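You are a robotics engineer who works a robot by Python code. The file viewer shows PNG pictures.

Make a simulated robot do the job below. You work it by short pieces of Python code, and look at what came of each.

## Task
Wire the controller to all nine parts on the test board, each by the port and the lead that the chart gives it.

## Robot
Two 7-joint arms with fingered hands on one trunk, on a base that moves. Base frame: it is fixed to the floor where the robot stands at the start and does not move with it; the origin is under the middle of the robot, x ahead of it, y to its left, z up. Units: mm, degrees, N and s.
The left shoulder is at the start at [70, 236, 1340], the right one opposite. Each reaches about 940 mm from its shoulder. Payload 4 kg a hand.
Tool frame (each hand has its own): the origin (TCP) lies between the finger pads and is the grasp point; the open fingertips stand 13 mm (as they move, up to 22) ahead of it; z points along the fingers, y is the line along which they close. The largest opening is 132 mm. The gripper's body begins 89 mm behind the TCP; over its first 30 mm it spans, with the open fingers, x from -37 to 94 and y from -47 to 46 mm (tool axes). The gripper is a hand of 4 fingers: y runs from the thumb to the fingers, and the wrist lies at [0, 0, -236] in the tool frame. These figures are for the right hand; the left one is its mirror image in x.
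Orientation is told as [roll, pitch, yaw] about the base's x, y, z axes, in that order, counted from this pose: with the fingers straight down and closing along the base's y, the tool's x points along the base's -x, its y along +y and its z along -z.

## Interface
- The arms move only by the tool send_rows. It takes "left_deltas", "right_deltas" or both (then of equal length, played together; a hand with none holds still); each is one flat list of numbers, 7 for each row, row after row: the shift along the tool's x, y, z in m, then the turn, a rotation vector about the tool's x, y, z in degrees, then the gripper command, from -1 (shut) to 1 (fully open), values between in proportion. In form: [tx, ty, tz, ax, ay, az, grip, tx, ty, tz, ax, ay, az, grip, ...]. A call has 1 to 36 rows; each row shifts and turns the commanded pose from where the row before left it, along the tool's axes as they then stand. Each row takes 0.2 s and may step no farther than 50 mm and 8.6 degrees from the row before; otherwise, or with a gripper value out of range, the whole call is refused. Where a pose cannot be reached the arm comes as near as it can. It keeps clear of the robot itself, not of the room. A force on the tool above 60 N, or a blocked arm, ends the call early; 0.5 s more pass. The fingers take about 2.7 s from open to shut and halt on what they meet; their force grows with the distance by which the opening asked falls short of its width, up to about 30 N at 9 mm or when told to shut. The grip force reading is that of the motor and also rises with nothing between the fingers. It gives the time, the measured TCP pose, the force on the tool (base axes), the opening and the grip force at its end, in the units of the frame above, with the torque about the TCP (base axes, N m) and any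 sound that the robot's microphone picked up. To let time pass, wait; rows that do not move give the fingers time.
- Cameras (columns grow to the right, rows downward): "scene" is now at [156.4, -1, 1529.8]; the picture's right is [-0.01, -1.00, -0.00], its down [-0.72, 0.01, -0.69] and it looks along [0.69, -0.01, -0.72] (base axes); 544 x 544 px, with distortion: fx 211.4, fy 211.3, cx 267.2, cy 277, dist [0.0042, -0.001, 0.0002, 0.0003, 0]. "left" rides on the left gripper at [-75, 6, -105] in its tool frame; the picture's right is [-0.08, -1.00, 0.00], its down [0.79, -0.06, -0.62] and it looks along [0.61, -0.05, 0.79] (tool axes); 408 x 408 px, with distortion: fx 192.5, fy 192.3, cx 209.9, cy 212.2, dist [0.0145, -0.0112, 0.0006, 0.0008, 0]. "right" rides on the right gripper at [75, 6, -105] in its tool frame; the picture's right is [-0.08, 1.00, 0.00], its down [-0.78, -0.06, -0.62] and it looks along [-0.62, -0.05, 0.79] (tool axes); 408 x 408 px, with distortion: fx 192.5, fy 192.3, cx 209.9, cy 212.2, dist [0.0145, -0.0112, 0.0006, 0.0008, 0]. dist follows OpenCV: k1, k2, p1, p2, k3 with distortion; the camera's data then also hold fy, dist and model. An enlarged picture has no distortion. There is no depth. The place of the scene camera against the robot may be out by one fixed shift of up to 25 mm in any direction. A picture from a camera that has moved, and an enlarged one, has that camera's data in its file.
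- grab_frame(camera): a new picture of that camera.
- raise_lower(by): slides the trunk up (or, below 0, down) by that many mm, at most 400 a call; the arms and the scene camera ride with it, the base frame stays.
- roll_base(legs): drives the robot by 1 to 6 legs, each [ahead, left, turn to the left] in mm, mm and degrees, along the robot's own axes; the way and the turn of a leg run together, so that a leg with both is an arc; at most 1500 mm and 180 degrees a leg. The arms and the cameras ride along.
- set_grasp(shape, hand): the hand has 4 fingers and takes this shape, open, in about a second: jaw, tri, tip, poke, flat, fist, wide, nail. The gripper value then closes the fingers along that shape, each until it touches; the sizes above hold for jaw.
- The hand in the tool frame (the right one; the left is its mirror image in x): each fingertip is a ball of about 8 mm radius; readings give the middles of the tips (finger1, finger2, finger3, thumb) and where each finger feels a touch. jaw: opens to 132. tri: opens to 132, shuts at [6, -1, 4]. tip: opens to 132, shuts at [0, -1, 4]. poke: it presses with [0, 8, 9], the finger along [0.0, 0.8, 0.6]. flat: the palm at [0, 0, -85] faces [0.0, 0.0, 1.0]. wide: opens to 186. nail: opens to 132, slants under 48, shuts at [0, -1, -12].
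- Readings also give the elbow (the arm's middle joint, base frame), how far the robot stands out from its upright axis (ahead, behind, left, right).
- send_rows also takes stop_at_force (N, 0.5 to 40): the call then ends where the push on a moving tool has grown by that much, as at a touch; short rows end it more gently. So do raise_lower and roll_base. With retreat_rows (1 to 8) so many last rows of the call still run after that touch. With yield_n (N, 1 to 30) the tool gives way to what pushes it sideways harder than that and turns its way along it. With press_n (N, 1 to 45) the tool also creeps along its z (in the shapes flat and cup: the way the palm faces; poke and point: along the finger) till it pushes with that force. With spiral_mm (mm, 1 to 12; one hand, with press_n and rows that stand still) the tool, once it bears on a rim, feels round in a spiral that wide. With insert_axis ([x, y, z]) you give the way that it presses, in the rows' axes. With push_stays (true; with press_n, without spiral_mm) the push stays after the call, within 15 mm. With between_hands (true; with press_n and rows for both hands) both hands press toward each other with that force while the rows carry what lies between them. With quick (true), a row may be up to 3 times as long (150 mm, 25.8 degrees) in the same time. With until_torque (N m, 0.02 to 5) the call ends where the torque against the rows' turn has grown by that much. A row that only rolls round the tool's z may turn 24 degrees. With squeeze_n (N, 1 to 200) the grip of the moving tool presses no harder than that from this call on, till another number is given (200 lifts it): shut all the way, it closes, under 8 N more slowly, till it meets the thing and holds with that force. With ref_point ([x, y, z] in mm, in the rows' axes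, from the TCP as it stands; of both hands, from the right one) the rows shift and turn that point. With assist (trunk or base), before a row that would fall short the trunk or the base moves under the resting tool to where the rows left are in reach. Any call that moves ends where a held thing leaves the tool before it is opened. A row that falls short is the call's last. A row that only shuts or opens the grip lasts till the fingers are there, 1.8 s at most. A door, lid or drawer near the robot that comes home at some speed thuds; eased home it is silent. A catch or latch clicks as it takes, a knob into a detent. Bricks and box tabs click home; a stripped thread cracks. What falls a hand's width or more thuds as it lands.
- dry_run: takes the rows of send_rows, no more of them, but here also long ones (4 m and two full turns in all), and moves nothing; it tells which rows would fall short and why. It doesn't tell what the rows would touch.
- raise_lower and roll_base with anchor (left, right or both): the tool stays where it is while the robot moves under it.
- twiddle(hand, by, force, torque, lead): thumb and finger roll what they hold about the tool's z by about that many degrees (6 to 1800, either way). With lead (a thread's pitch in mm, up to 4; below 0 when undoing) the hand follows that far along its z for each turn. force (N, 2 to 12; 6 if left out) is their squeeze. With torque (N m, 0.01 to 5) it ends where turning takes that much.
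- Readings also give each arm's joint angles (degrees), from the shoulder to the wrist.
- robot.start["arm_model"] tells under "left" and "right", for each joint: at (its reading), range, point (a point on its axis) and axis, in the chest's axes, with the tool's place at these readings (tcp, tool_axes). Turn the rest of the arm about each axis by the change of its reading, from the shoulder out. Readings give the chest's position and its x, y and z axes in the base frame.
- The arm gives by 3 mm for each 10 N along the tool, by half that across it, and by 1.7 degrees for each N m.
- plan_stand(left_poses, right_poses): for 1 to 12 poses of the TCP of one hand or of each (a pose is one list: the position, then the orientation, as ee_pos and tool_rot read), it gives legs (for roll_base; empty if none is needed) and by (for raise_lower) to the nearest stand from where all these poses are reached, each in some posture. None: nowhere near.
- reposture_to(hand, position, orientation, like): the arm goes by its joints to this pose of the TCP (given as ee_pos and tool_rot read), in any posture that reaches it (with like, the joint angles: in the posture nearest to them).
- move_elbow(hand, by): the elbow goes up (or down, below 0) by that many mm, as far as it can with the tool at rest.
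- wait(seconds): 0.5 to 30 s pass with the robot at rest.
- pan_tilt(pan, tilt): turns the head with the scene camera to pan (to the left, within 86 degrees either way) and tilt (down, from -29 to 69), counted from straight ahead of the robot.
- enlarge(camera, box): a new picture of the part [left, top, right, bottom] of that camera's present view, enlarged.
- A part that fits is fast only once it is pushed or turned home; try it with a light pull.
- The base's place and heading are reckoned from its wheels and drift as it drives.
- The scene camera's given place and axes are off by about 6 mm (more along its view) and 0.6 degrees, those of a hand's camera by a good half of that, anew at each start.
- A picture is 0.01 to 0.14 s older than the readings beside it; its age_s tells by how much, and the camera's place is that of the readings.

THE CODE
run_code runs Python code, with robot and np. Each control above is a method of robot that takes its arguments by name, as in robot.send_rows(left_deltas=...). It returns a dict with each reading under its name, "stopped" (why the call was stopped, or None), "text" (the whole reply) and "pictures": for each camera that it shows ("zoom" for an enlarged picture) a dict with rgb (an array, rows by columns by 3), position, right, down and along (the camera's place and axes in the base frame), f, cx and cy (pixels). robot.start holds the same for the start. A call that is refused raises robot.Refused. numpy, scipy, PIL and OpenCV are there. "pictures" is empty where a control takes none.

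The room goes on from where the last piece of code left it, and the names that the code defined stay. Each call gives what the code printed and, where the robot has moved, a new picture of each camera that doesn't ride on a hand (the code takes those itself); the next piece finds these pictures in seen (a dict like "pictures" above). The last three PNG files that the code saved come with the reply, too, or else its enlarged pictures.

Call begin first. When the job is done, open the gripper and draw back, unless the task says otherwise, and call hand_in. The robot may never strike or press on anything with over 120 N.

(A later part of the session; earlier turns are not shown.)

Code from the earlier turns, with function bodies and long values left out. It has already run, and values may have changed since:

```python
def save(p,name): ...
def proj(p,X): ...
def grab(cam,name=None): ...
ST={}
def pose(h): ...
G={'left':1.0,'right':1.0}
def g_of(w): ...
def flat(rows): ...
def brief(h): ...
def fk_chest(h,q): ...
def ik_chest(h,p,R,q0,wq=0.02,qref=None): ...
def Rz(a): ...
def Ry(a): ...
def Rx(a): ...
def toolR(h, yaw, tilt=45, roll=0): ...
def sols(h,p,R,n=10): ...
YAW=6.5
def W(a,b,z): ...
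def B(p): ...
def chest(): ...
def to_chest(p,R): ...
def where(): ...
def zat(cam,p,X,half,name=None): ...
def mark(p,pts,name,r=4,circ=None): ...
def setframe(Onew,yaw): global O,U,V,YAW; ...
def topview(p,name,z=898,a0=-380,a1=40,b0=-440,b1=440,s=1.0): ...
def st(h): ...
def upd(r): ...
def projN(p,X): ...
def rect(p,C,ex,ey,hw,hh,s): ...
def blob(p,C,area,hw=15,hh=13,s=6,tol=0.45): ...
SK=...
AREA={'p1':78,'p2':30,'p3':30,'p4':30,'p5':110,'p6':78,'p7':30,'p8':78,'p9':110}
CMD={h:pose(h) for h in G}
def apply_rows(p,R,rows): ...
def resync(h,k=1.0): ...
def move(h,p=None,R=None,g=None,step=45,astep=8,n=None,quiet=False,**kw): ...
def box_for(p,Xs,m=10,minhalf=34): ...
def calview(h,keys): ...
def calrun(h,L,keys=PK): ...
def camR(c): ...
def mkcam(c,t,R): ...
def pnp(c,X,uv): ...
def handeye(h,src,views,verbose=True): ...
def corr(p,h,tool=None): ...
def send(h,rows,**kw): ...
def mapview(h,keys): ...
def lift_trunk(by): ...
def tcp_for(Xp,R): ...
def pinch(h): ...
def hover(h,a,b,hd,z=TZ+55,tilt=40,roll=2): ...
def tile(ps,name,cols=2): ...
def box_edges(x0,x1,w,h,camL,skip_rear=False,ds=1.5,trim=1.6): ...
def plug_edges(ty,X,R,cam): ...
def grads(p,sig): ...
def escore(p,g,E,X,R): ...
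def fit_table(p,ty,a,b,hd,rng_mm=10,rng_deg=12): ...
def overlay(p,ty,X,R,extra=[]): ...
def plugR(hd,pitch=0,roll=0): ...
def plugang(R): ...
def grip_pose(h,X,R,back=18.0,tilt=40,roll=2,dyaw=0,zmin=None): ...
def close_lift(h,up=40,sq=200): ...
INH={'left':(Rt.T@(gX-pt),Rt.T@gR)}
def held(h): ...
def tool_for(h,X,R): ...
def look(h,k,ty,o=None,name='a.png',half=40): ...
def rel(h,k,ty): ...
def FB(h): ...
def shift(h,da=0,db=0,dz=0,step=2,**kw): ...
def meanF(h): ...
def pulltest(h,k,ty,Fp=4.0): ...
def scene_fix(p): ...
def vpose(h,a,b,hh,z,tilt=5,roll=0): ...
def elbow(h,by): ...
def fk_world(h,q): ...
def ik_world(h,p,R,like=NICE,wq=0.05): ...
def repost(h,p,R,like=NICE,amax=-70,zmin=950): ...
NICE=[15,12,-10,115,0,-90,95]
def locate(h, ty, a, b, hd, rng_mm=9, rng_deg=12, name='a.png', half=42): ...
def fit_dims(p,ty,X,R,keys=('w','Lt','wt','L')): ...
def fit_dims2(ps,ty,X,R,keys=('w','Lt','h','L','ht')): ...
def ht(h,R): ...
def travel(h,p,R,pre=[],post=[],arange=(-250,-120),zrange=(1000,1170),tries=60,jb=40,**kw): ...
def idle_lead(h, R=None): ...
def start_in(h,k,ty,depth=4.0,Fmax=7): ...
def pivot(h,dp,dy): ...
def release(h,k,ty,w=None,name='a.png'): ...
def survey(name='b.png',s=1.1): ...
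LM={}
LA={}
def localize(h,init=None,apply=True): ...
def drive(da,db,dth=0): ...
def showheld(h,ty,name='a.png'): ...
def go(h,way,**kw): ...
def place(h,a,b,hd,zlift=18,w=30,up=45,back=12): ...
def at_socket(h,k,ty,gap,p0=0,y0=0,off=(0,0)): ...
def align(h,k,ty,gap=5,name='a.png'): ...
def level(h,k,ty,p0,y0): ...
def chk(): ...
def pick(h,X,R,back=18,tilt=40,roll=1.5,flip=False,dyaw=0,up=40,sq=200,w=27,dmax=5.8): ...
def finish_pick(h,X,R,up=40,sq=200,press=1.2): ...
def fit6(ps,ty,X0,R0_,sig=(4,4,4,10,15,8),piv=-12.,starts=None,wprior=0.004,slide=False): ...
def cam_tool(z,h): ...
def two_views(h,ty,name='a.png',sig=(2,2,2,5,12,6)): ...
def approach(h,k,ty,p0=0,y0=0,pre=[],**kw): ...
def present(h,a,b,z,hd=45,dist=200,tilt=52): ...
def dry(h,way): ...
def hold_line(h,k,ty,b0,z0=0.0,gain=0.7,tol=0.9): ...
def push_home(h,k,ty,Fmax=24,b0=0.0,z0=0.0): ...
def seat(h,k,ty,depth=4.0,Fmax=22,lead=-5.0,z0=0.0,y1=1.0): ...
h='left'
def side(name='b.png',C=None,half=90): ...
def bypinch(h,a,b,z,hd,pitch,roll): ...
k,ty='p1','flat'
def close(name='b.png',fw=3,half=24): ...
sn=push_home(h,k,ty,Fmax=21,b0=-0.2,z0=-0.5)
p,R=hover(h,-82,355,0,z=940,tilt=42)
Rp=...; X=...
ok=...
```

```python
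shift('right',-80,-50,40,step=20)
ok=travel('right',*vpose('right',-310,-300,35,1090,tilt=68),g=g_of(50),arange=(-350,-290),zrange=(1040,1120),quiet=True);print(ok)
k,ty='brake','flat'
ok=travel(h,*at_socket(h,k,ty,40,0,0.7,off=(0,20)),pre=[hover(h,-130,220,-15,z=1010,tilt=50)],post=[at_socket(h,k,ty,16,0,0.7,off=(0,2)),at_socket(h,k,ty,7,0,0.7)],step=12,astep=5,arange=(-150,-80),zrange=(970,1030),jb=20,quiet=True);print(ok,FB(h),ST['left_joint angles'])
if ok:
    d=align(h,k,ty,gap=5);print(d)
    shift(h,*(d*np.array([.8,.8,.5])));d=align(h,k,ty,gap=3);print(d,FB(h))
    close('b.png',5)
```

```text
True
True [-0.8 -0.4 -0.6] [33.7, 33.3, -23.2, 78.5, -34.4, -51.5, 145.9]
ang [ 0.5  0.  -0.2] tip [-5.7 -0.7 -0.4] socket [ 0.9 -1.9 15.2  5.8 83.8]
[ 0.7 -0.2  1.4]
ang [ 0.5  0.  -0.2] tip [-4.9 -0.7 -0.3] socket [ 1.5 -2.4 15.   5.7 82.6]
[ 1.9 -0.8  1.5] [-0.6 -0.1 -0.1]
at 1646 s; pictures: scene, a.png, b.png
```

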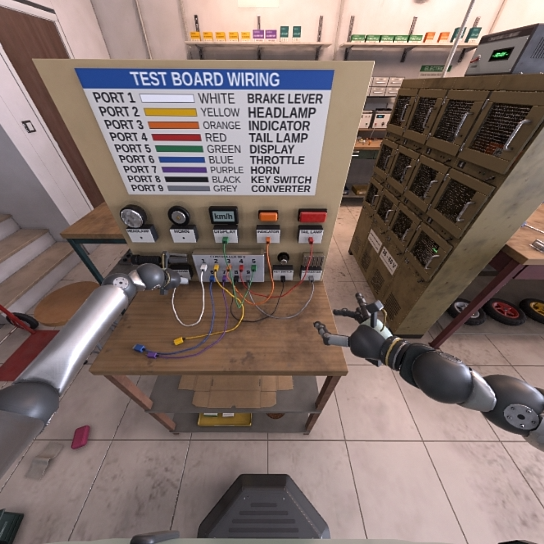

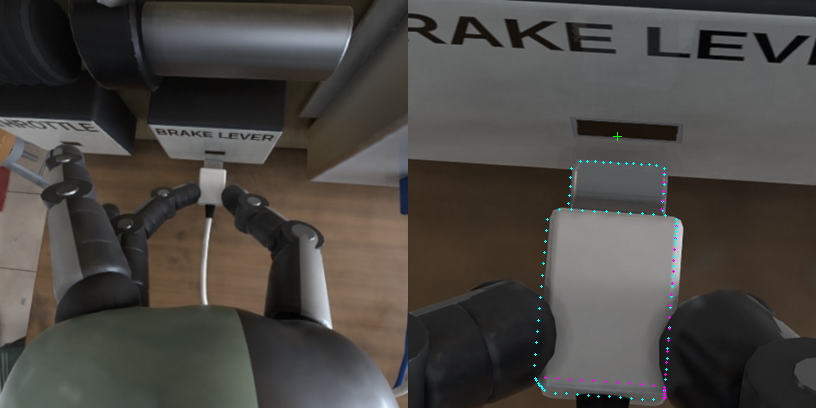

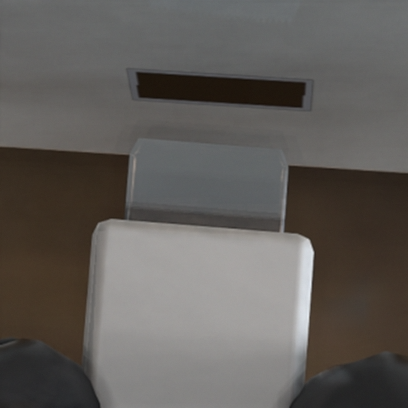

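```python
shift(h,2.0,-0.6,0.0,step=1);print(rel(h,k,ty))
z1=close(None)
rr,F=start_in(h,k,ty,depth=4.0,Fmax=6.0)
tile([z1,close(None,0)],'b.png')
```

```text
[-5.  -0.6  0.9]
   [-1.5 -1.1  1. ] [ 0.6 -0.1  0. ]
   [ 0.7 -1.2  1.2] [ 0.3  0.1 -0.7]
   [ 1.1 -1.5  1.4] [-2.6 -0.8  0.4]
   [ 1.9 -1.5  1.8] [-4.3 -0.4 -0.4]
   [ 2.1 -1.4  1.6] [-6.4 -1.   0.5]
at 1650 s; pictures: scene, b.png
```

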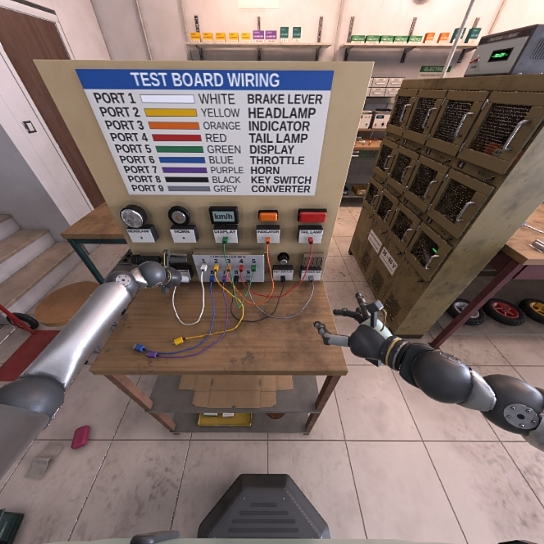

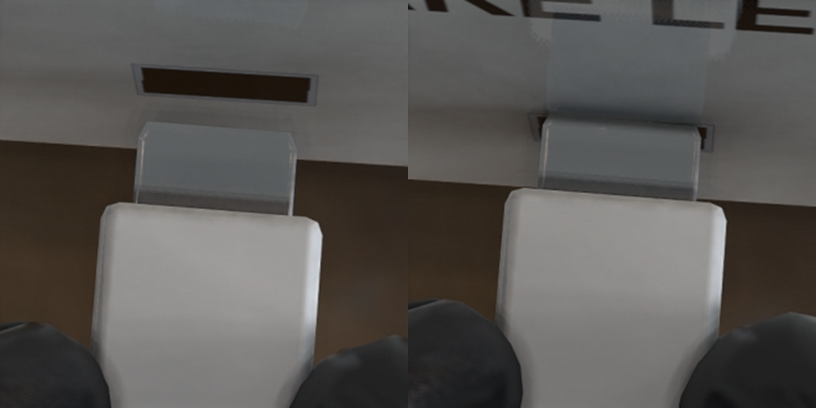

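```python
shift(h,-4.5,0,0,step=2);upd(robot.wait(seconds=0.5));print(rel(h,k,ty),FB(h))
shift(h,0,0,-1.7,step=1);print(rel(h,k,ty),FB(h),B(CMD[h][0])-B(pose(h)[0]))
rr,F=start_in(h,k,ty,depth=4.0,Fmax=6.5)
close('b.png',0)
```

```text
[-0.  -0.3  1.3] [-0.1 -0.3 -0.2]
[-0.3 -0.3 -0.9] [-0.6 -0.4 -1.3] [-0.1 -0.8  0.5]
   [-0.2 -0.6 -1.2] [-0.1 -0.5 -0.1]
   [ 1.  -0.8 -0.6] [-1.1 -0.1 -0.3]
   [ 3.  -1.3 -0. ] [-3.   0.5 -0.1]
   [ 2.9 -1.7 -0. ] [-2.4 -0.2  0.2]
   [ 4.6 -0.9 -0.7] [-3.9 -0.4 -1.2]
at 1656 s; pictures: scene, b.png
```

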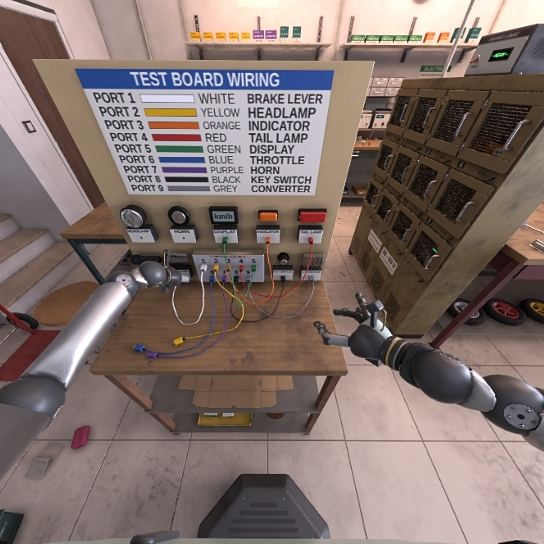

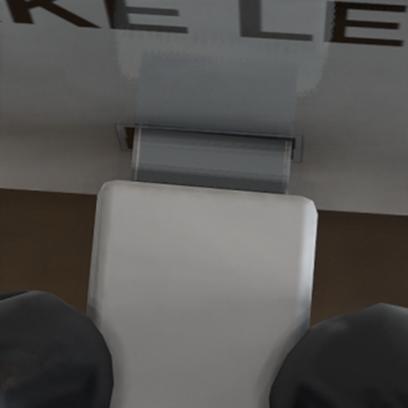

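```python
sn=seat(h,k,ty,lead=-5,z0=-0.4,y1=0.6,Fmax=22)
```

```text
socket seen [ 4.6  2.3 -3.9 13.5  6.5 45. ] | plug tip rel [ 4.6 -0.9 -0.7] [ 0.6  0.2 -0.2]
pivoted [-4.4  0.9 -0.4] idle lead -3.1
   [ 4.5 -1.5 -0.2] [-5.1  0.8 -1.9]
pivoted [-4.3 -0.9 -3.5] idle lead -5.9
   [ 4.7 -0.8 -0.3] [-4.3 -0.9 -3.5]
   [ 5.  -1.   0.1] [-5.6 -0.7 -2.3] 
   [ 5.2 -0.9  0.1] [-7.7 -0.8 -2.4] 
   [ 5.7 -0.3  0.5] [-9.  -1.9 -3.1] 
   [ 5.9 -0.3  0. ] [-11.4  -0.4  -1.5] 
   [ 7.  -1.3 -0.6] [-15.4  -1.5  -0.8] 
   [ 7.3 -1.5 -0.5] [-17.4  -0.7  -0.5] 
   [ 8.5 -1.4 -1.3] [-17.8   0.3  -0.1] 
   [ 8.9 -1.4 -1. ] [-18.3  -0.4  -1.1] 
SOUND: heard: snap
   [12.2 -1.4 -1.8] [-14.5   0.8  -1.3] 
snap True
socket seen None | plug tip rel [12.2 -1.4 -1.8] [0.7 0.8 0.3]
at 1665 s; pictures: scene, b.png, a.png
```

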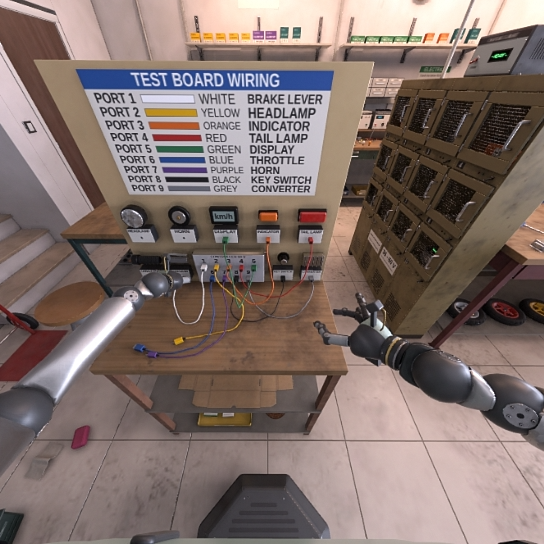

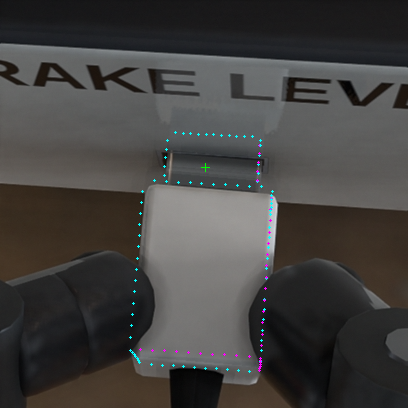

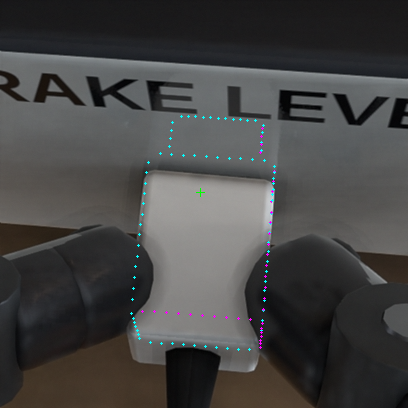

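```python
release(h,k,ty)
shift(h,-60,40,50,step=15)
ok=go(h,[hover(h,-180,380,0,z=1080,tilt=52)],g=g_of(27),quiet=True);print(ok,ST['left_joint angles'])
Zs=survey('b.png',s=1.3)
p,R=hover(h,-279,268,78,z=894,tilt=44)
print(dry(h,[hover(h,-240,300,40,z=1010,tilt=45),(p+[0,0,50],R),(p,R)])[:300])
q,e=ik_world(h,p,R,NICE);print(q.round(0),e)
```

```text
left B [ -8.6 211.1 949. ] err [ 5.   0.6 -0.3] 0.3 deg F [-0.8 -0.3 -2.6] w 15.4 q [ 32.  35. -30.  79. -17. -44. 141.] stop 
left B [ -8.8 211.2 949.5] err [5.  0.6 0.3] 0.3 deg F [ 0.8 -0.6 -5.3] w 14.8 q [ 31.  36. -30.  80. -17. -44. 141.] stop 
pull [ 3.1 -0.3 -4.9] [11.3  0.1 -1.4]
eased [ 2.4 -0.8 -5.3] [11.3  0.1 -1.4]
F [ 0.5 -0.6 -0.1]
True [4.5, 47.6, 26.5, 104.2, -67.4, -33.9, 158.7]
left hand would fall short: row 17 (row 17: joint 6, 7 at its end (1 is at the shoulder); short by 7.0 mm and 3.0 degrees; another posture of the arm reaches the last pose; with assist the robot looks for a place from which the rows are in reach)
left fingertips at the last pose, as now bent (base f
[  33.   45.  -67.   99.   44. -113.  171.] 0.04683223048961889
at 1681 s; pictures: scene, a.png, b.png
```

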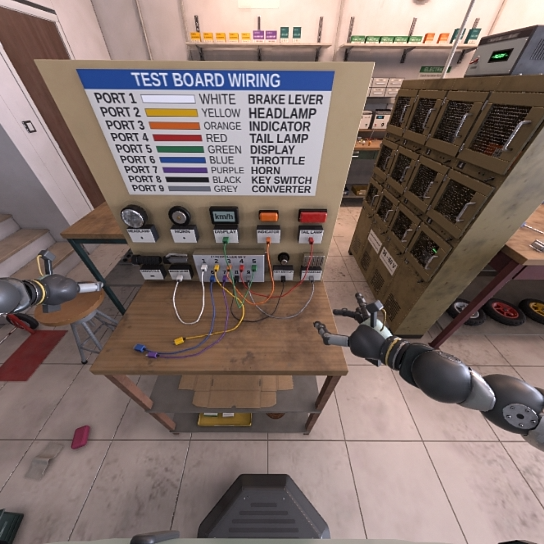

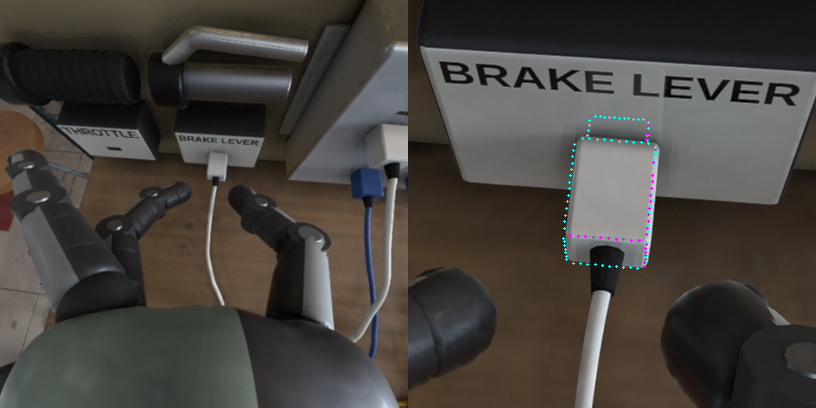

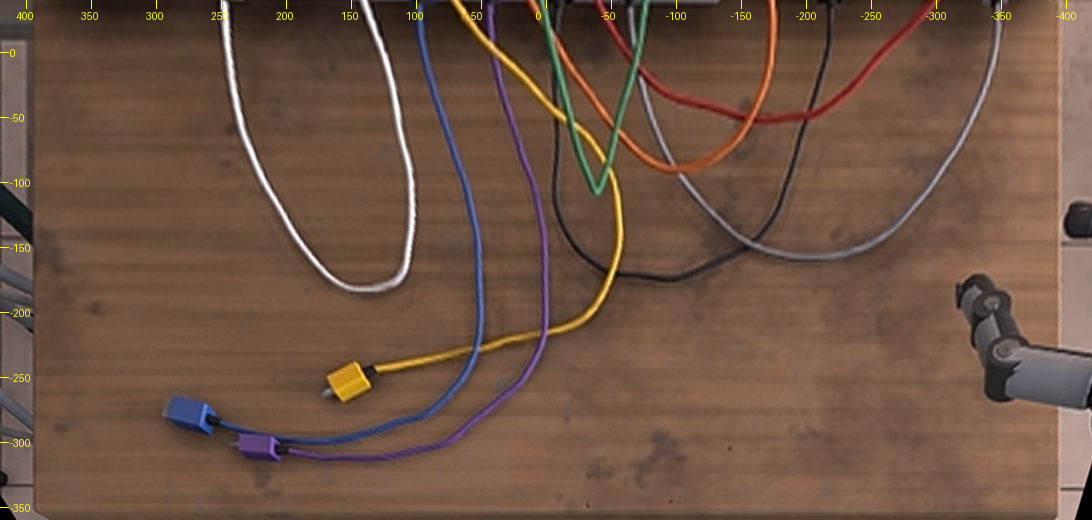

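```python
ok=go('left',[hover('left',-230,300,-25,z=1110,tilt=62)],g=g_of(50),quiet=True);print(ok)
drive(0,290)
h='right'
ok=travel(h,*vpose(h,-175,110,20,1120,tilt=62),g=g_of(27),arange=(-300,-200),zrange=(1100,1170),quiet=True);print(ok,B(pose(h)[0]))
save(grab(h),'a.png')
x=localize(h,apply=False);print(where())
```

```text
True
base [-784.1  155.7   -0.5] None
True [-178.5  108.9 1123.3]
localize n 7 shift [-1.95, -6.14, -0.04, -0.41] res 0.09
[-784.1  155.6   -0.5]
at 1687 s; pictures: scene, a.png
```

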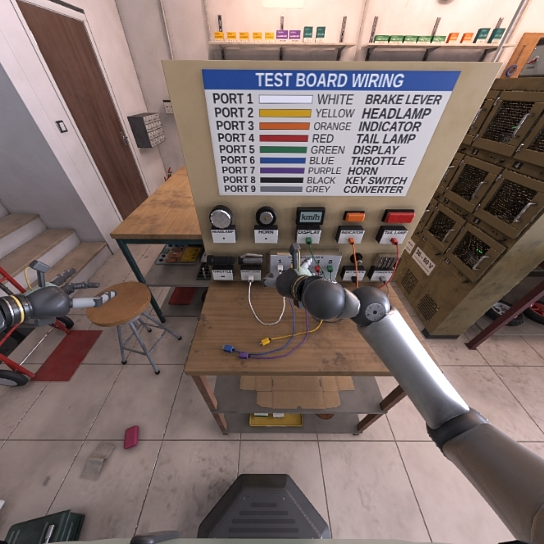

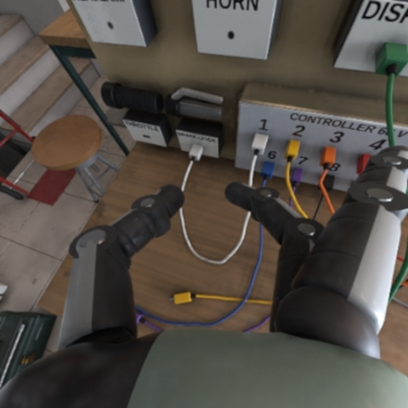

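```python
x=localize(h,apply=True)
print(LM,AREA)
def obs_view(h,keys):
    p=corr(grab(h),h);out=[]
    L={**SK,**LM};A={**AREA,**LA}
    for k in keys:
        S=W(*L[k]);uv=proj(p,S)
        if not(25<uv[0]<383 and 25<uv[1]<383): continue
        z=corr(zat(h,p,S,40),h);b=blob(z,S,A[k],hw=15,hh=13,tol=.3)
        if b is not None: out.append((k,z,b[0]));print(k,np.round(b[1],1))
    return out
keys=['horn','head','thr']+list(LM)
O1=obs_view(h,keys)
ok=go(h,[vpose(h,-170,235,5,1110,tilt=72)],quiet=True);print(ok)
O2=obs_view(h,keys);save(grab(h),'a.png')
```

```text
localize n 7 shift [-1.96, -6.14, -0.02, -0.41] res 0.10
{'d1': [0, np.float64(95.87213665390769), np.float64(1031.9904870339408)], 'd2': [0, np.float64(47.8941148094549), np.float64(1032.4425121337988)], 'd3': [0, np.float64(-0.6122741673088452), np.float64(1032.8945057444432)], 'd4': [0, np.float64(-48.6384287454324), np.float64(1032.7118648676408)], 'd5': [0, np.float64(-95.73468518011143), np.float64(1033.054478698056)], 'd6': [0, np.float64(72.35863884405504), np.float64(976.8946797092211)], 'd7': [0, np.float64(23.83610236679492), np.float64(979.140026770804)], 'd8': [0, np.float64(-23.7400785303604), np.float64(977.1633256882277)], 'd9': [0, np.float64(-71.90643556411491), np.float64(977.501510883272)]} {'p1': 78, 'p2': 30, 'p3': 30, 'p4': 30, 'p5': 110, 'p6': 78, 'p7': 30, 'p8': 78, 'p9': 110, 'thr': 78, 'brake': 78, 'key': 78, 'conv': 110, 'head': 30, 'horn': 30, 'disp': 110, 'ind': 30, 'tail': 30}
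horn [ 0.4  0.4  0.2  6.8  6.7 34.4]
head [ 0.9  0.9  0.2  7.2  6.8 35.4]
thr [ 1.3  1.1  0.6 15.5  5.8 87.9]
d1 [ 0.2  0.2 -0.  12.3 18.2 95.9]
d2 [  0.2   0.2   0.1  12.7  18.3 117.2]
d3 [  0.2   0.1   0.1  12.8  18.5 117.4]
d4 [  0.3   0.2   0.1  14.2  18.3 120. ]
d6 [  0.3   0.3   0.1  12.3  18.3 129.1]
d7 [ 0.2  0.2  0.  12.5 18.3 87. ]
d8 [  0.3   0.3   0.1  12.5  18.5 132.5]
True
horn [ 2.4  2.4 -0.   6.8  6.7 33.9]
head [ 2.6  2.6 -0.1  6.8  6.7 33.7]
thr [ 2.9  2.9 -0.1 15.5  5.8 87.5]
d1 [  2.2   2.2   0.3  12.5  18.3 100.2]
d2 [  2.4   2.4   0.5  12.7  18.5 118.9]
d6 [  7.3  -5.4  -5.   13.7  18.7 112. ]
at 1688 s; pictures: scene, a.png
```

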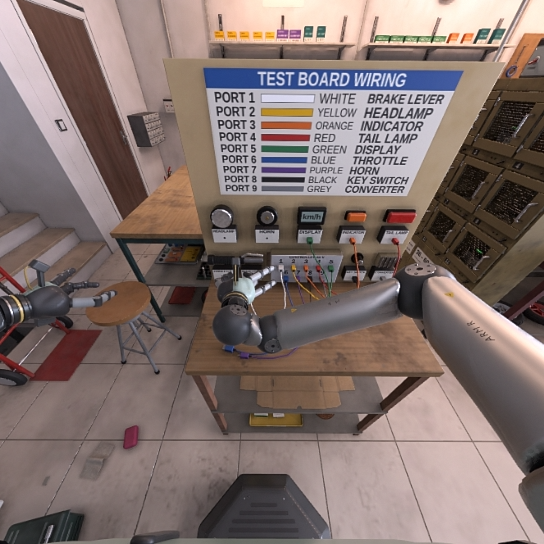

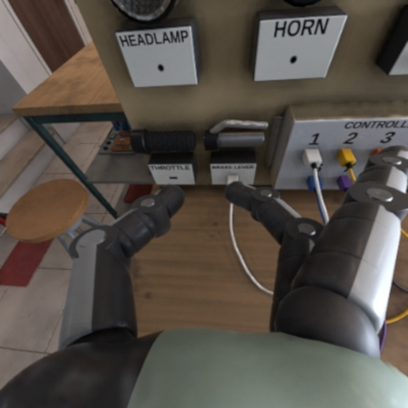

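```python
setframe(W(0,-1.2,0),YAW)
Zs=survey('b.png',s=1.3) if False else None
p,R=hover(h,-278,267,78,z=938,tilt=42)
ok=travel(h,p+[0,0,70],R,post=[(p,R)],g=g_of(27),arange=(-300,-220),zrange=(1020,1110),quiet=True);print(ok,FB(h),ST['right_joint angles'])
if ok: X,Rp,z=locate(h,'flat',-277,273,78,rng_mm=12,rng_deg=15)
```

```text
True [-0.  -0.5 -0.4] [39.1, 18.1, -50.2, 96.3, -64.9, -29.0, 140.3]
located front [-276.3  283.3   76.4] score 0.66
at 1692 s; pictures: scene, a.png
```

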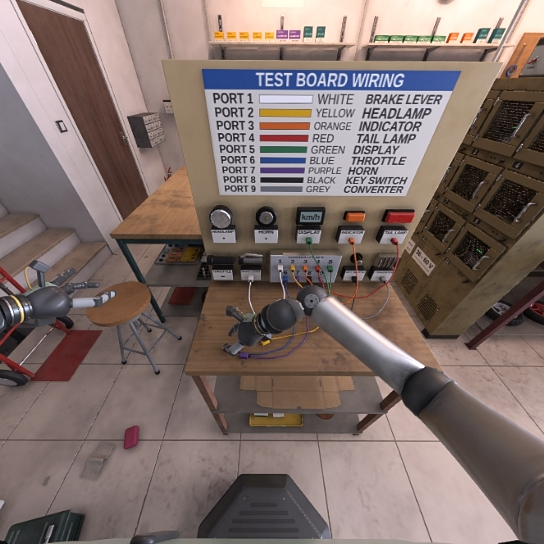

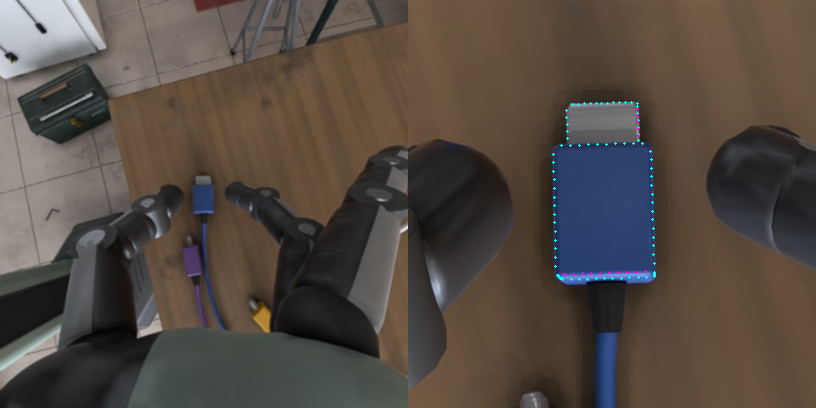

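```python
ok=pick(h,X,Rp,back=19,tilt=45,roll=2,up=35,w=27);print(ok)
if ok:
    showheld(h,'flat',name='c.png')
    ph,po=present(h,-160,285,1040,hd=45,tilt=50)
    ok=travel(h,*ph,pre=[hover(h,-235,270,68,z=965,tilt=46)],step=20,astep=6,arange=(-220,-140),zrange=(990,1070),quiet=True);print(ok,FB(h))
    print(B(po[0]))
    ok2=ok and travel('left',*po,g=g_of(50),arange=(-320,-240),zrange=(1000,1100),quiet=True);print(ok2)
    if ok and ok2: za,zb,p2=two_views(h,'flat');save(p2,'b.png')
```

```text
right B [-280.7  261.1  895.2] err [ 0.3 -1.   4.9] 0.1 deg F [-0.5 -0.1  0.3] w 27.0 q [ 33.  20. -51.  94. -55. -28. 130.] stop stopped in row 7 (right hand): the force on the tool changed by as much as was asked; the 
pinch at [-280.8  264.2  892.2] rel plug [-19.6  -0.1   4.4] None
pressed [0.5 0.7 2.2] [-19.6  -0.1   4.3]
[[23.5, 78.7, 4.1], [0.1, 15.2, 4.8], [-22.9, 77.1, 4.2], [-0.2, -16.7, 3.0]] w 14.3 gf 14.0 [None, [-0.9, 9.6, 5.6], None, [0.6, -9.6, 3.8]] F [0.5, -0.5, 0.3]
True
True [-0.1  0.4  0.3]
[-225.4  363.   968.8]
True
fit [-148.1  298.1 1038.4] [47.4 -4.   6.5] 0.49 pinch in plug [-19.    1.3   2.7] idle lead 2.4 gf 13.2
at 1704 s; pictures: scene, c.png, a.png, b.png
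```

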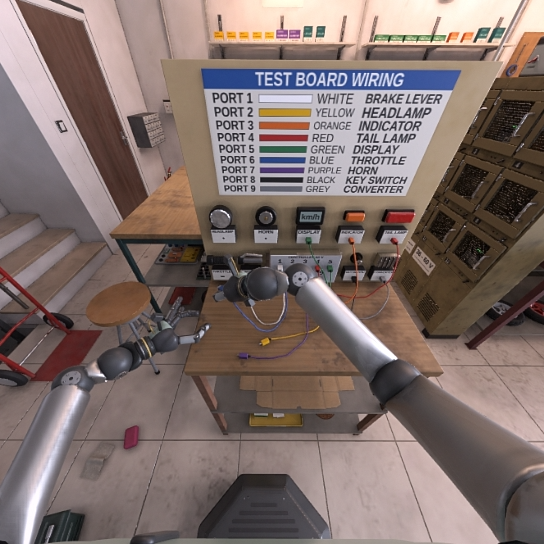

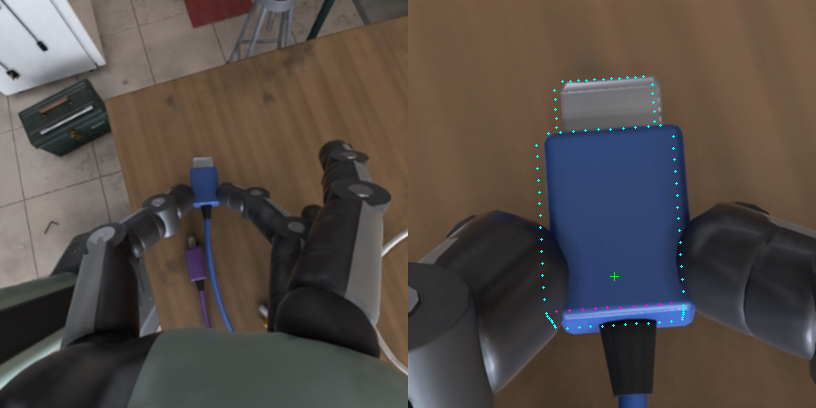

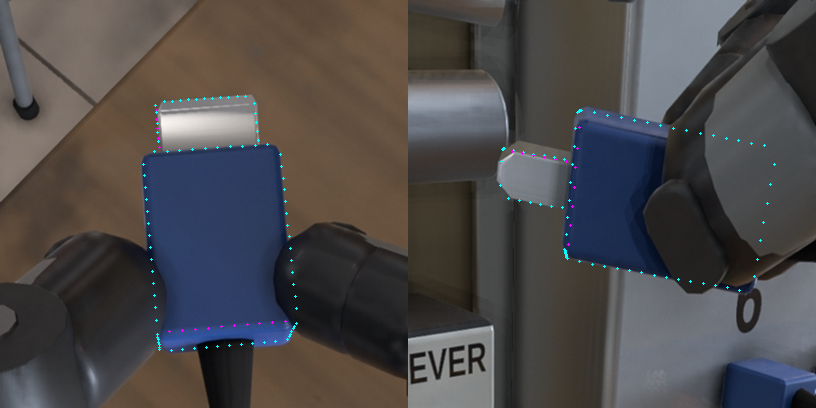

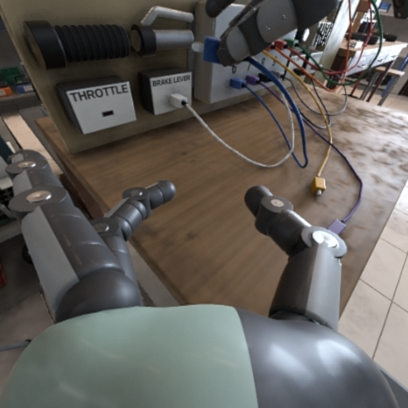

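```python
shift('left',-50,150,80,step=25)
k,ty='thr','flat'
ok=travel(h,*at_socket(h,k,ty,40,0,0.7,off=(0,20)),pre=[hover(h,-120,310,15,z=1005,tilt=50)],post=[at_socket(h,k,ty,16,0,0.7,off=(0,2)),at_socket(h,k,ty,7,0,0.7)],step=12,astep=5,arange=(-150,-80),zrange=(970,1030),jb=20,quiet=True);print(ok,FB(h),ST['right_joint angles'])
if ok:
    d=align(h,k,ty,gap=5);print(d)
    shift(h,*(d*np.array([.8,.8,0])+[0,0,-0.5*rel(h,k,ty)[2]]));d=align(h,k,ty,gap=3);print(d,FB(h))
    close('b.png',5)
```

```text
NO PATH: right hand would fall short: row 11, 12, 13 (row 11: the arm would meet the robot's body; short by 4.0 mm and 1.0 degrees; the last pose is in reach with the trunk moved by -150.0 mm; with assist the robot looks for a place from which the rows are in reach)
False [-0.4 -0.1  0.5] [40.8, 8.2, -41.5, 95.5, -54.6, -52.2, 154.9]
at 1706 s; pictures: scene
```

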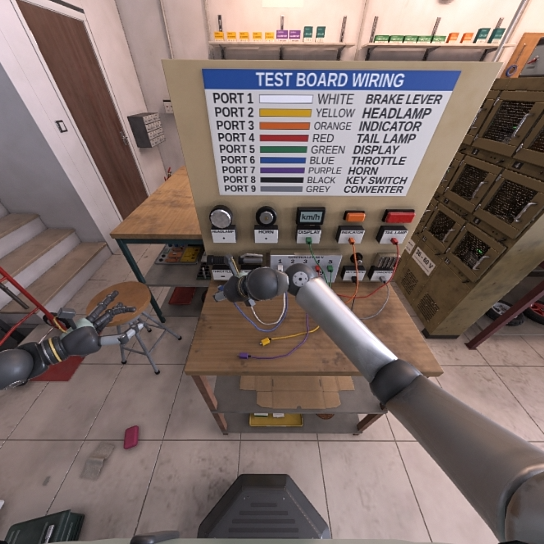

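```python
r=upd(robot.raise_lower(by=-150,anchor='both'));print(r['stopped'])
for hh in G: resync(hh)
print(chest()[0],B(pose('right')[0]),B(pose('left')[0]),ST['right_joint angles'])
way=[hover(h,-120,310,15,z=1005,tilt=50),at_socket(h,k,ty,40,0,0.7,off=(0,20)),at_socket(h,k,ty,16,0,0.7,off=(0,2)),at_socket(h,k,ty,7,0,0.7)]
print(dry(h,way+[at_socket(h,k,ty,-5,0,0.7),at_socket(h,k,ty,-16,14,1.5)])[:400])
```

```text
None
[ 174.1  108.3 1246.6] [-164.4  282.2 1043.4] [-275.8  513.1 1050.9] [49.2, 0.5, -31.4, 95.6, -80.2, -56.7, 173.0]
right hand would fall short: row 14, 15 (row 14: the arm would meet the robot's body; short by 10.0 mm and 0.0 degrees; the last pose is in reach with the trunk moved by -50.0 mm; with assist the robot looks for a place from which the rows are in reach)
right fingertips at the last pose, as now bent (base frame): [[960.0, 214.0, 967.0], [954.0, 275.0, 941.0], [937.0, 213.0, 928.0], [955.0, 306.0,
at 1708 s; pictures: scene
```

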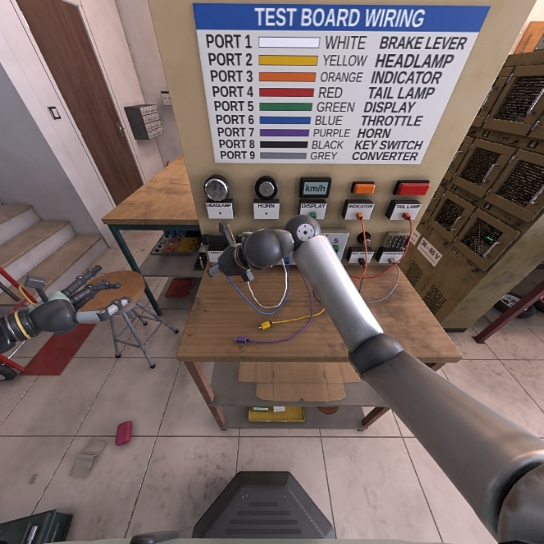

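```python
r=upd(robot.raise_lower(by=60,anchor='both'));print(r['stopped'])
r=upd(robot.roll_base(legs=[[0.0,120.0,0.0]],anchor='right'));print(r['stopped'],where())
for hh in G: resync(hh)
print(chest()[0],B(pose('right')[0]),ST['right_joint angles'])
ok=go(h,[hover(h,-150,240,5,z=1075,tilt=66)],step=20,astep=6,quiet=True);print(ok)
O1=obs_view(h,keys);save(grab(h),'a.png')
```

```text
None
None [-787.8  270.9   -0.2]
[ 172.   226.6 1303.5] [-162.8  279.9 1043.6] [38.1, 16.0, -24.3, 105.1, -77.1, -46.1, 164.2]
True
thr [ 2.1  2.1 -0.1 15.3  5.8 87.1]
d1 [ 0.4  0.4 -0.1 12.5 18.3 98.2]
d2 [  0.4   0.4   0.   12.5  18.3 118.1]
at 1715 s; pictures: scene, a.png
```

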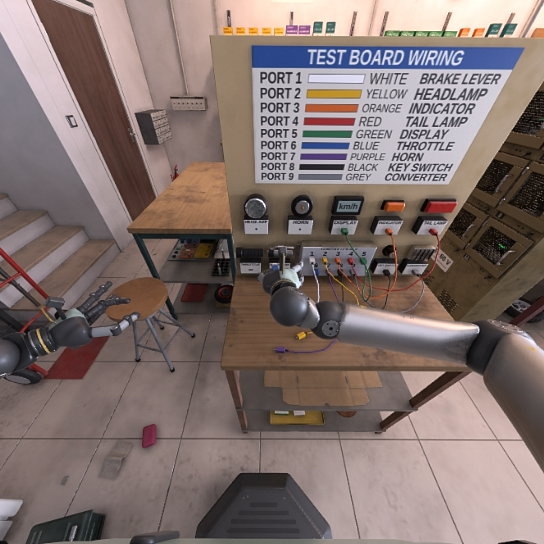

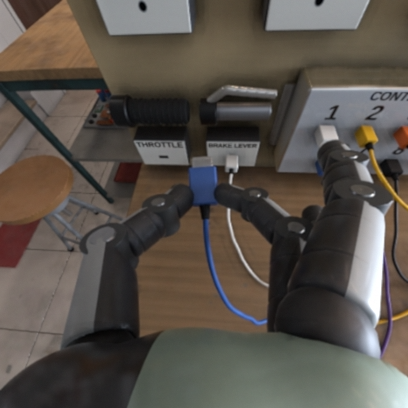

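```python
setframe(W(0,-1.0,0),YAW)
way=[hover(h,-110,315,5,z=1000,tilt=52),at_socket(h,k,ty,40,0,0.7,off=(0,20)),at_socket(h,k,ty,16,0,0.7,off=(0,2)),at_socket(h,k,ty,7,0,0.7)]
t=dry(h,way+[at_socket(h,k,ty,-5,0,0.7),at_socket(h,k,ty,-16,14,1.5)]);print(t[:200])
ok=t.startswith('every') and go(h,way,step=12,astep=5,quiet=True);print(ok,FB(h),ST['right_joint angles'])
if ok:
    d=align(h,k,ty,gap=5);print(d)
    shift(h,*(d*np.array([.8,.8,0])+[0,0,-0.5*rel(h,k,ty)[2]]));d=align(h,k,ty,gap=3);print(d,FB(h))
    close('b.png',5)
```

```text
every row is in reach
right fingertips at the last pose, as now bent (base frame): [[959.0, 214.0, 967.0], [952.0, 275.0, 941.0], [936.0, 211.0, 928.0], [954.0, 305.0, 938.0]]
True [-0.6  0.4 -0.3] [50.4, -4.4, -58.7, 62.1, 7.5, -73.4, 138.9]
ang [-0.8  0.1  0. ] tip [-7.4 -0.9 -1.8] socket [-0.3 -2.3 15.   5.7 82.3]
[2.4 1.3 2.9]
ang [-0.8  0.   0.1] tip [-5.4  0.2 -0.4] socket [-0.2 -2.1 15.   5.7 82.2]
[ 2.4 -0.   1.4] [-0.4 -0.1 -0.4]
at 1721 s; pictures: scene, a.png, b.png
```

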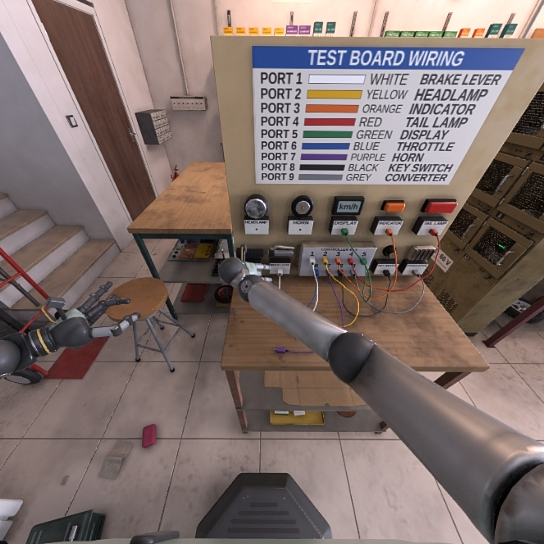

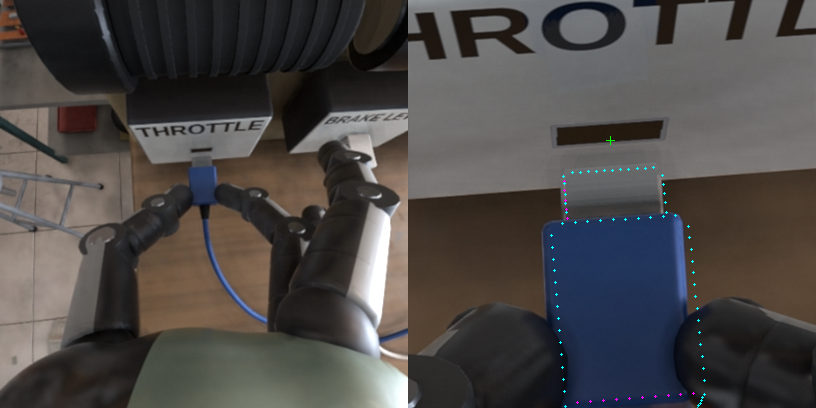

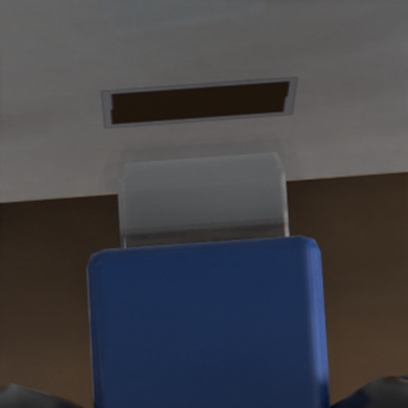

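```python
def refit(h,ty,sig=(1.5,1.5,0.5,4,2,1)):
    X,R=held(h);p1=corr(grab(h),h);za=corr(zat(h,p1,X-6*R[:,0],34),h)
    pt,Rt=cam_tool(za,h);X0,R0p=pt+Rt@INH[h][0],Rt@INH[h][1]
    X1,R1,s=fit6([za],ty,X0,R0p,sig=sig,piv=-18)
    print('before',B(X0),plugang(R0p),'after',B(X1),plugang(R1),round(s,2))
    INH[h]=(Rt.T@(X1-pt),Rt.T@R1)
refit(h,ty)
go(h,[at_socket(h,k,ty,4.5,0,0.0,off=(0.2,0.0))],step=2,astep=1,quiet=True)
d=align(h,k,ty,gap=3);print(d);close('b.png',5)
```

```text
before [ -2.6 328.6 943.4] [-0.8  0.   0.1] after [ -2.4 329.3 944.1] [-3.3 -1.  -0.8] 0.42
ang [ 0.   0.2 -0.2] tip [-4.1 -0.1 -1.2] socket [-0.1 -3.4 14.8  5.7 80.8]
[1.1 0.1 2.9]
at 1723 s; pictures: scene, a.png, b.png
```

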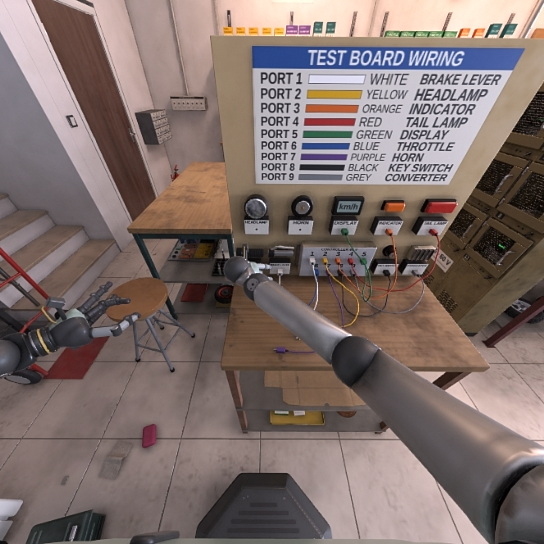

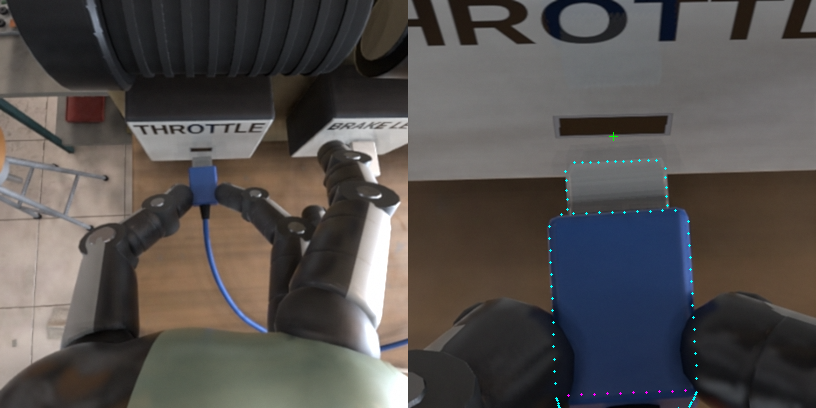

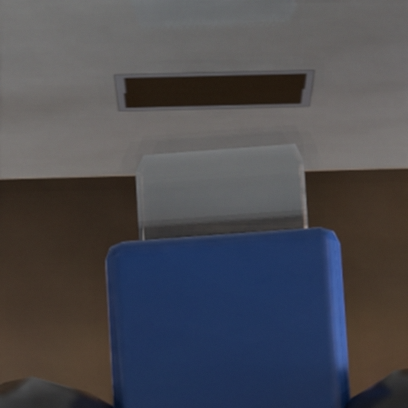

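```python
X,R=held(h);pt,Rt=pose(h);tipp=X+9*R[:,0];R2=Rz(2.0)@R;X2=tipp-9*R2[:,0];INH[h]=(Rt.T@(X2-pt),Rt.T@R2)
go(h,[at_socket(h,k,ty,3.5,0,0.0,off=(0.3,0.3))],step=2,astep=1,quiet=True)
d=align(h,k,ty,gap=3);print(d);close('b.png',5)
```

```text
ang [0.3 0.2 0.3] tip [-4.5  1.   0.1] socket [-0.6 -3.8 15.   5.7 82.1]
[ 1.5 -0.3  1.9]
at 1723 s; pictures: scene, a.png, b.png
```

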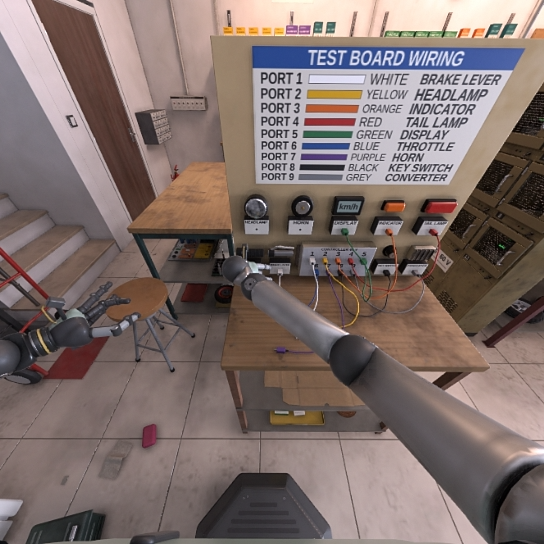

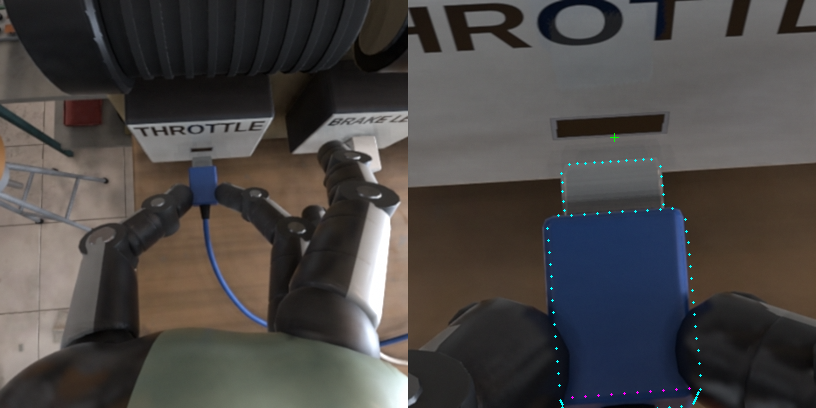

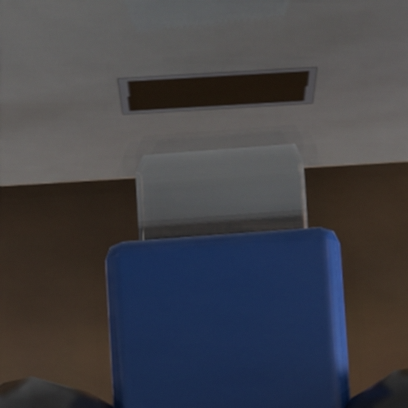

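```python
rr,F=start_in(h,k,ty,depth=4.5,Fmax=6.5)
close('b.png',0)
```

```text
[-1.1  0.8 -0.2] [-0.1  0.3  0.1]
   [ 0.3 -0.3  0.7] [-0.5 -0.3 -0.6]
   [ 2.3  0.5 -0.1] [-2.   0.  -0.9]
   [ 4.  -0.3  1.3] [-2.1  0.2  0. ]
   [ 3.7 -0.1  0.2] [-2.5  0.6  0.8]
   [ 5.   0.6 -0.1] [-3.6  0.8 -0.9]
at 1728 s; pictures: scene, b.png
```

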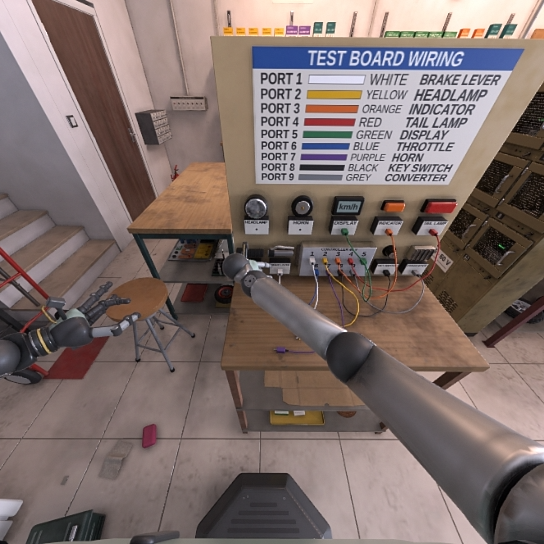

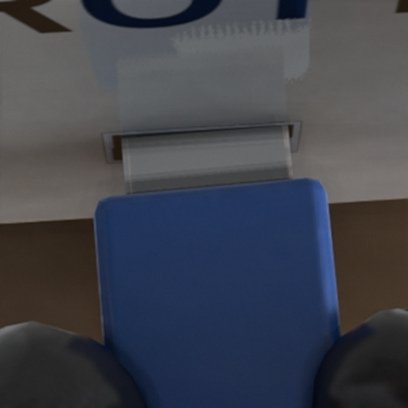

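```python
sn=seat(h,k,ty,lead=-5,z0=0.0,y1=0.6,Fmax=22);save(grab(h),'c.png')
```

```text
socket seen [ 4.8 -2.1 -4.4 16.   7.7 46.8] | plug tip rel [ 5.   0.6 -0.1] [0.3 0.2 0.3]
pivoted [-3.  -0.1 -3.1] idle lead -1.1
   [ 5.   1.4 -0.6] [-3.  -0.1 -3.1]
pivoted [-3.5  0.9 -2.6] idle lead -4.8
   [4.8 0.6 0.4] [-3.5 -1.5 -3.4]
   [5.  0.8 0.5] [-4.9 -2.5 -4. ] 
   [5.4 1.5 0.5] [-8.  -2.2 -3.2] 
   [5.6 1.3 0. ] [-9.6 -1.3 -2.3] 
   [5.9 1.4 0. ] [-12.2  -0.4  -2.8] 
   [ 8.2  0.9 -0.6] [-12.7  -1.8  -2.1] 
   [ 8.7  1.1 -0.4] [-14.9  -2.2  -1.7] 
   [ 9.5  1.6 -0. ] [-17.5  -3.3  -1.2] 
SOUND: heard: snap
   [13.1  2.2 -0. ] [-14.1  -2.5  -1.7] 
snap True
socket seen None | plug tip rel [13.1  2.2 -0. ] [-0.1  0.4 -0.2]
at 1737 s; pictures: scene, b.png, a.png, c.png
```

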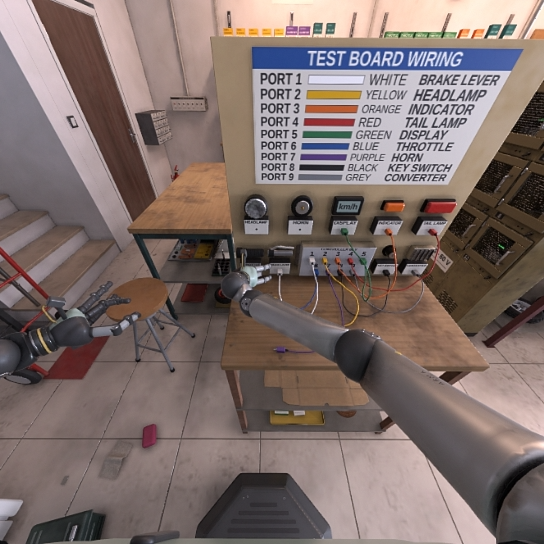

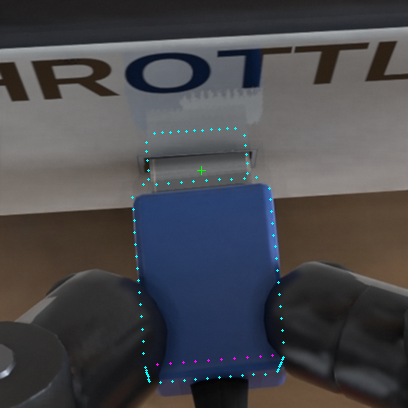

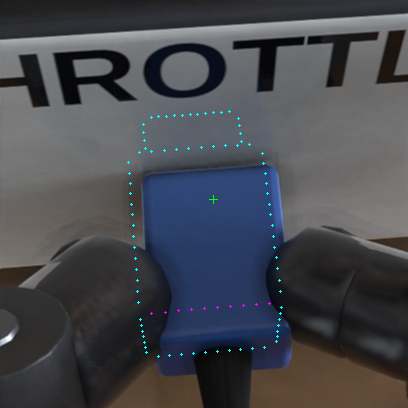

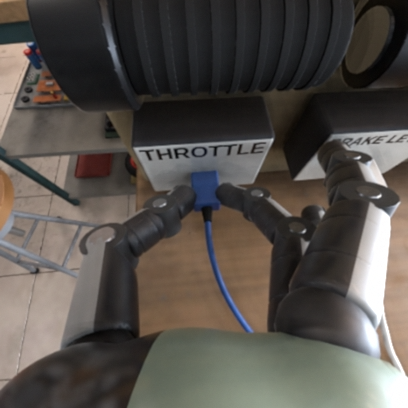

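```python
release(h,k,ty)
shift(h,-70,0,60,step=15)
ok=travel(h,*vpose(h,-250,60,40,1130,tilt=62),pre=[vpose(h,-220,250,15,1100,tilt=60)],g=g_of(22),arange=(-300,-230),zrange=(1100,1160),quiet=True);print(ok)
Zs=survey('b.png',s=1.3)
```

```text
pull [ 3.7  1.  -3. ] [11.7  0.5 -1.3]
eased [ 2.1  0.9 -3. ] [11.8  0.6 -1.3]
F [ 0.3 -0.8  0.6]
NO PATH: right hand would fall short: row 11, 12 (row 11: joint 6 at its end (1 is at the shoulder); short by 19.0 mm and 2.0 degrees; another posture of the arm reaches the last pose; with assist the robot looks for a place from which the rows are in reach)
False
at 1750 s; pictures: scene, a.png, b.png
```

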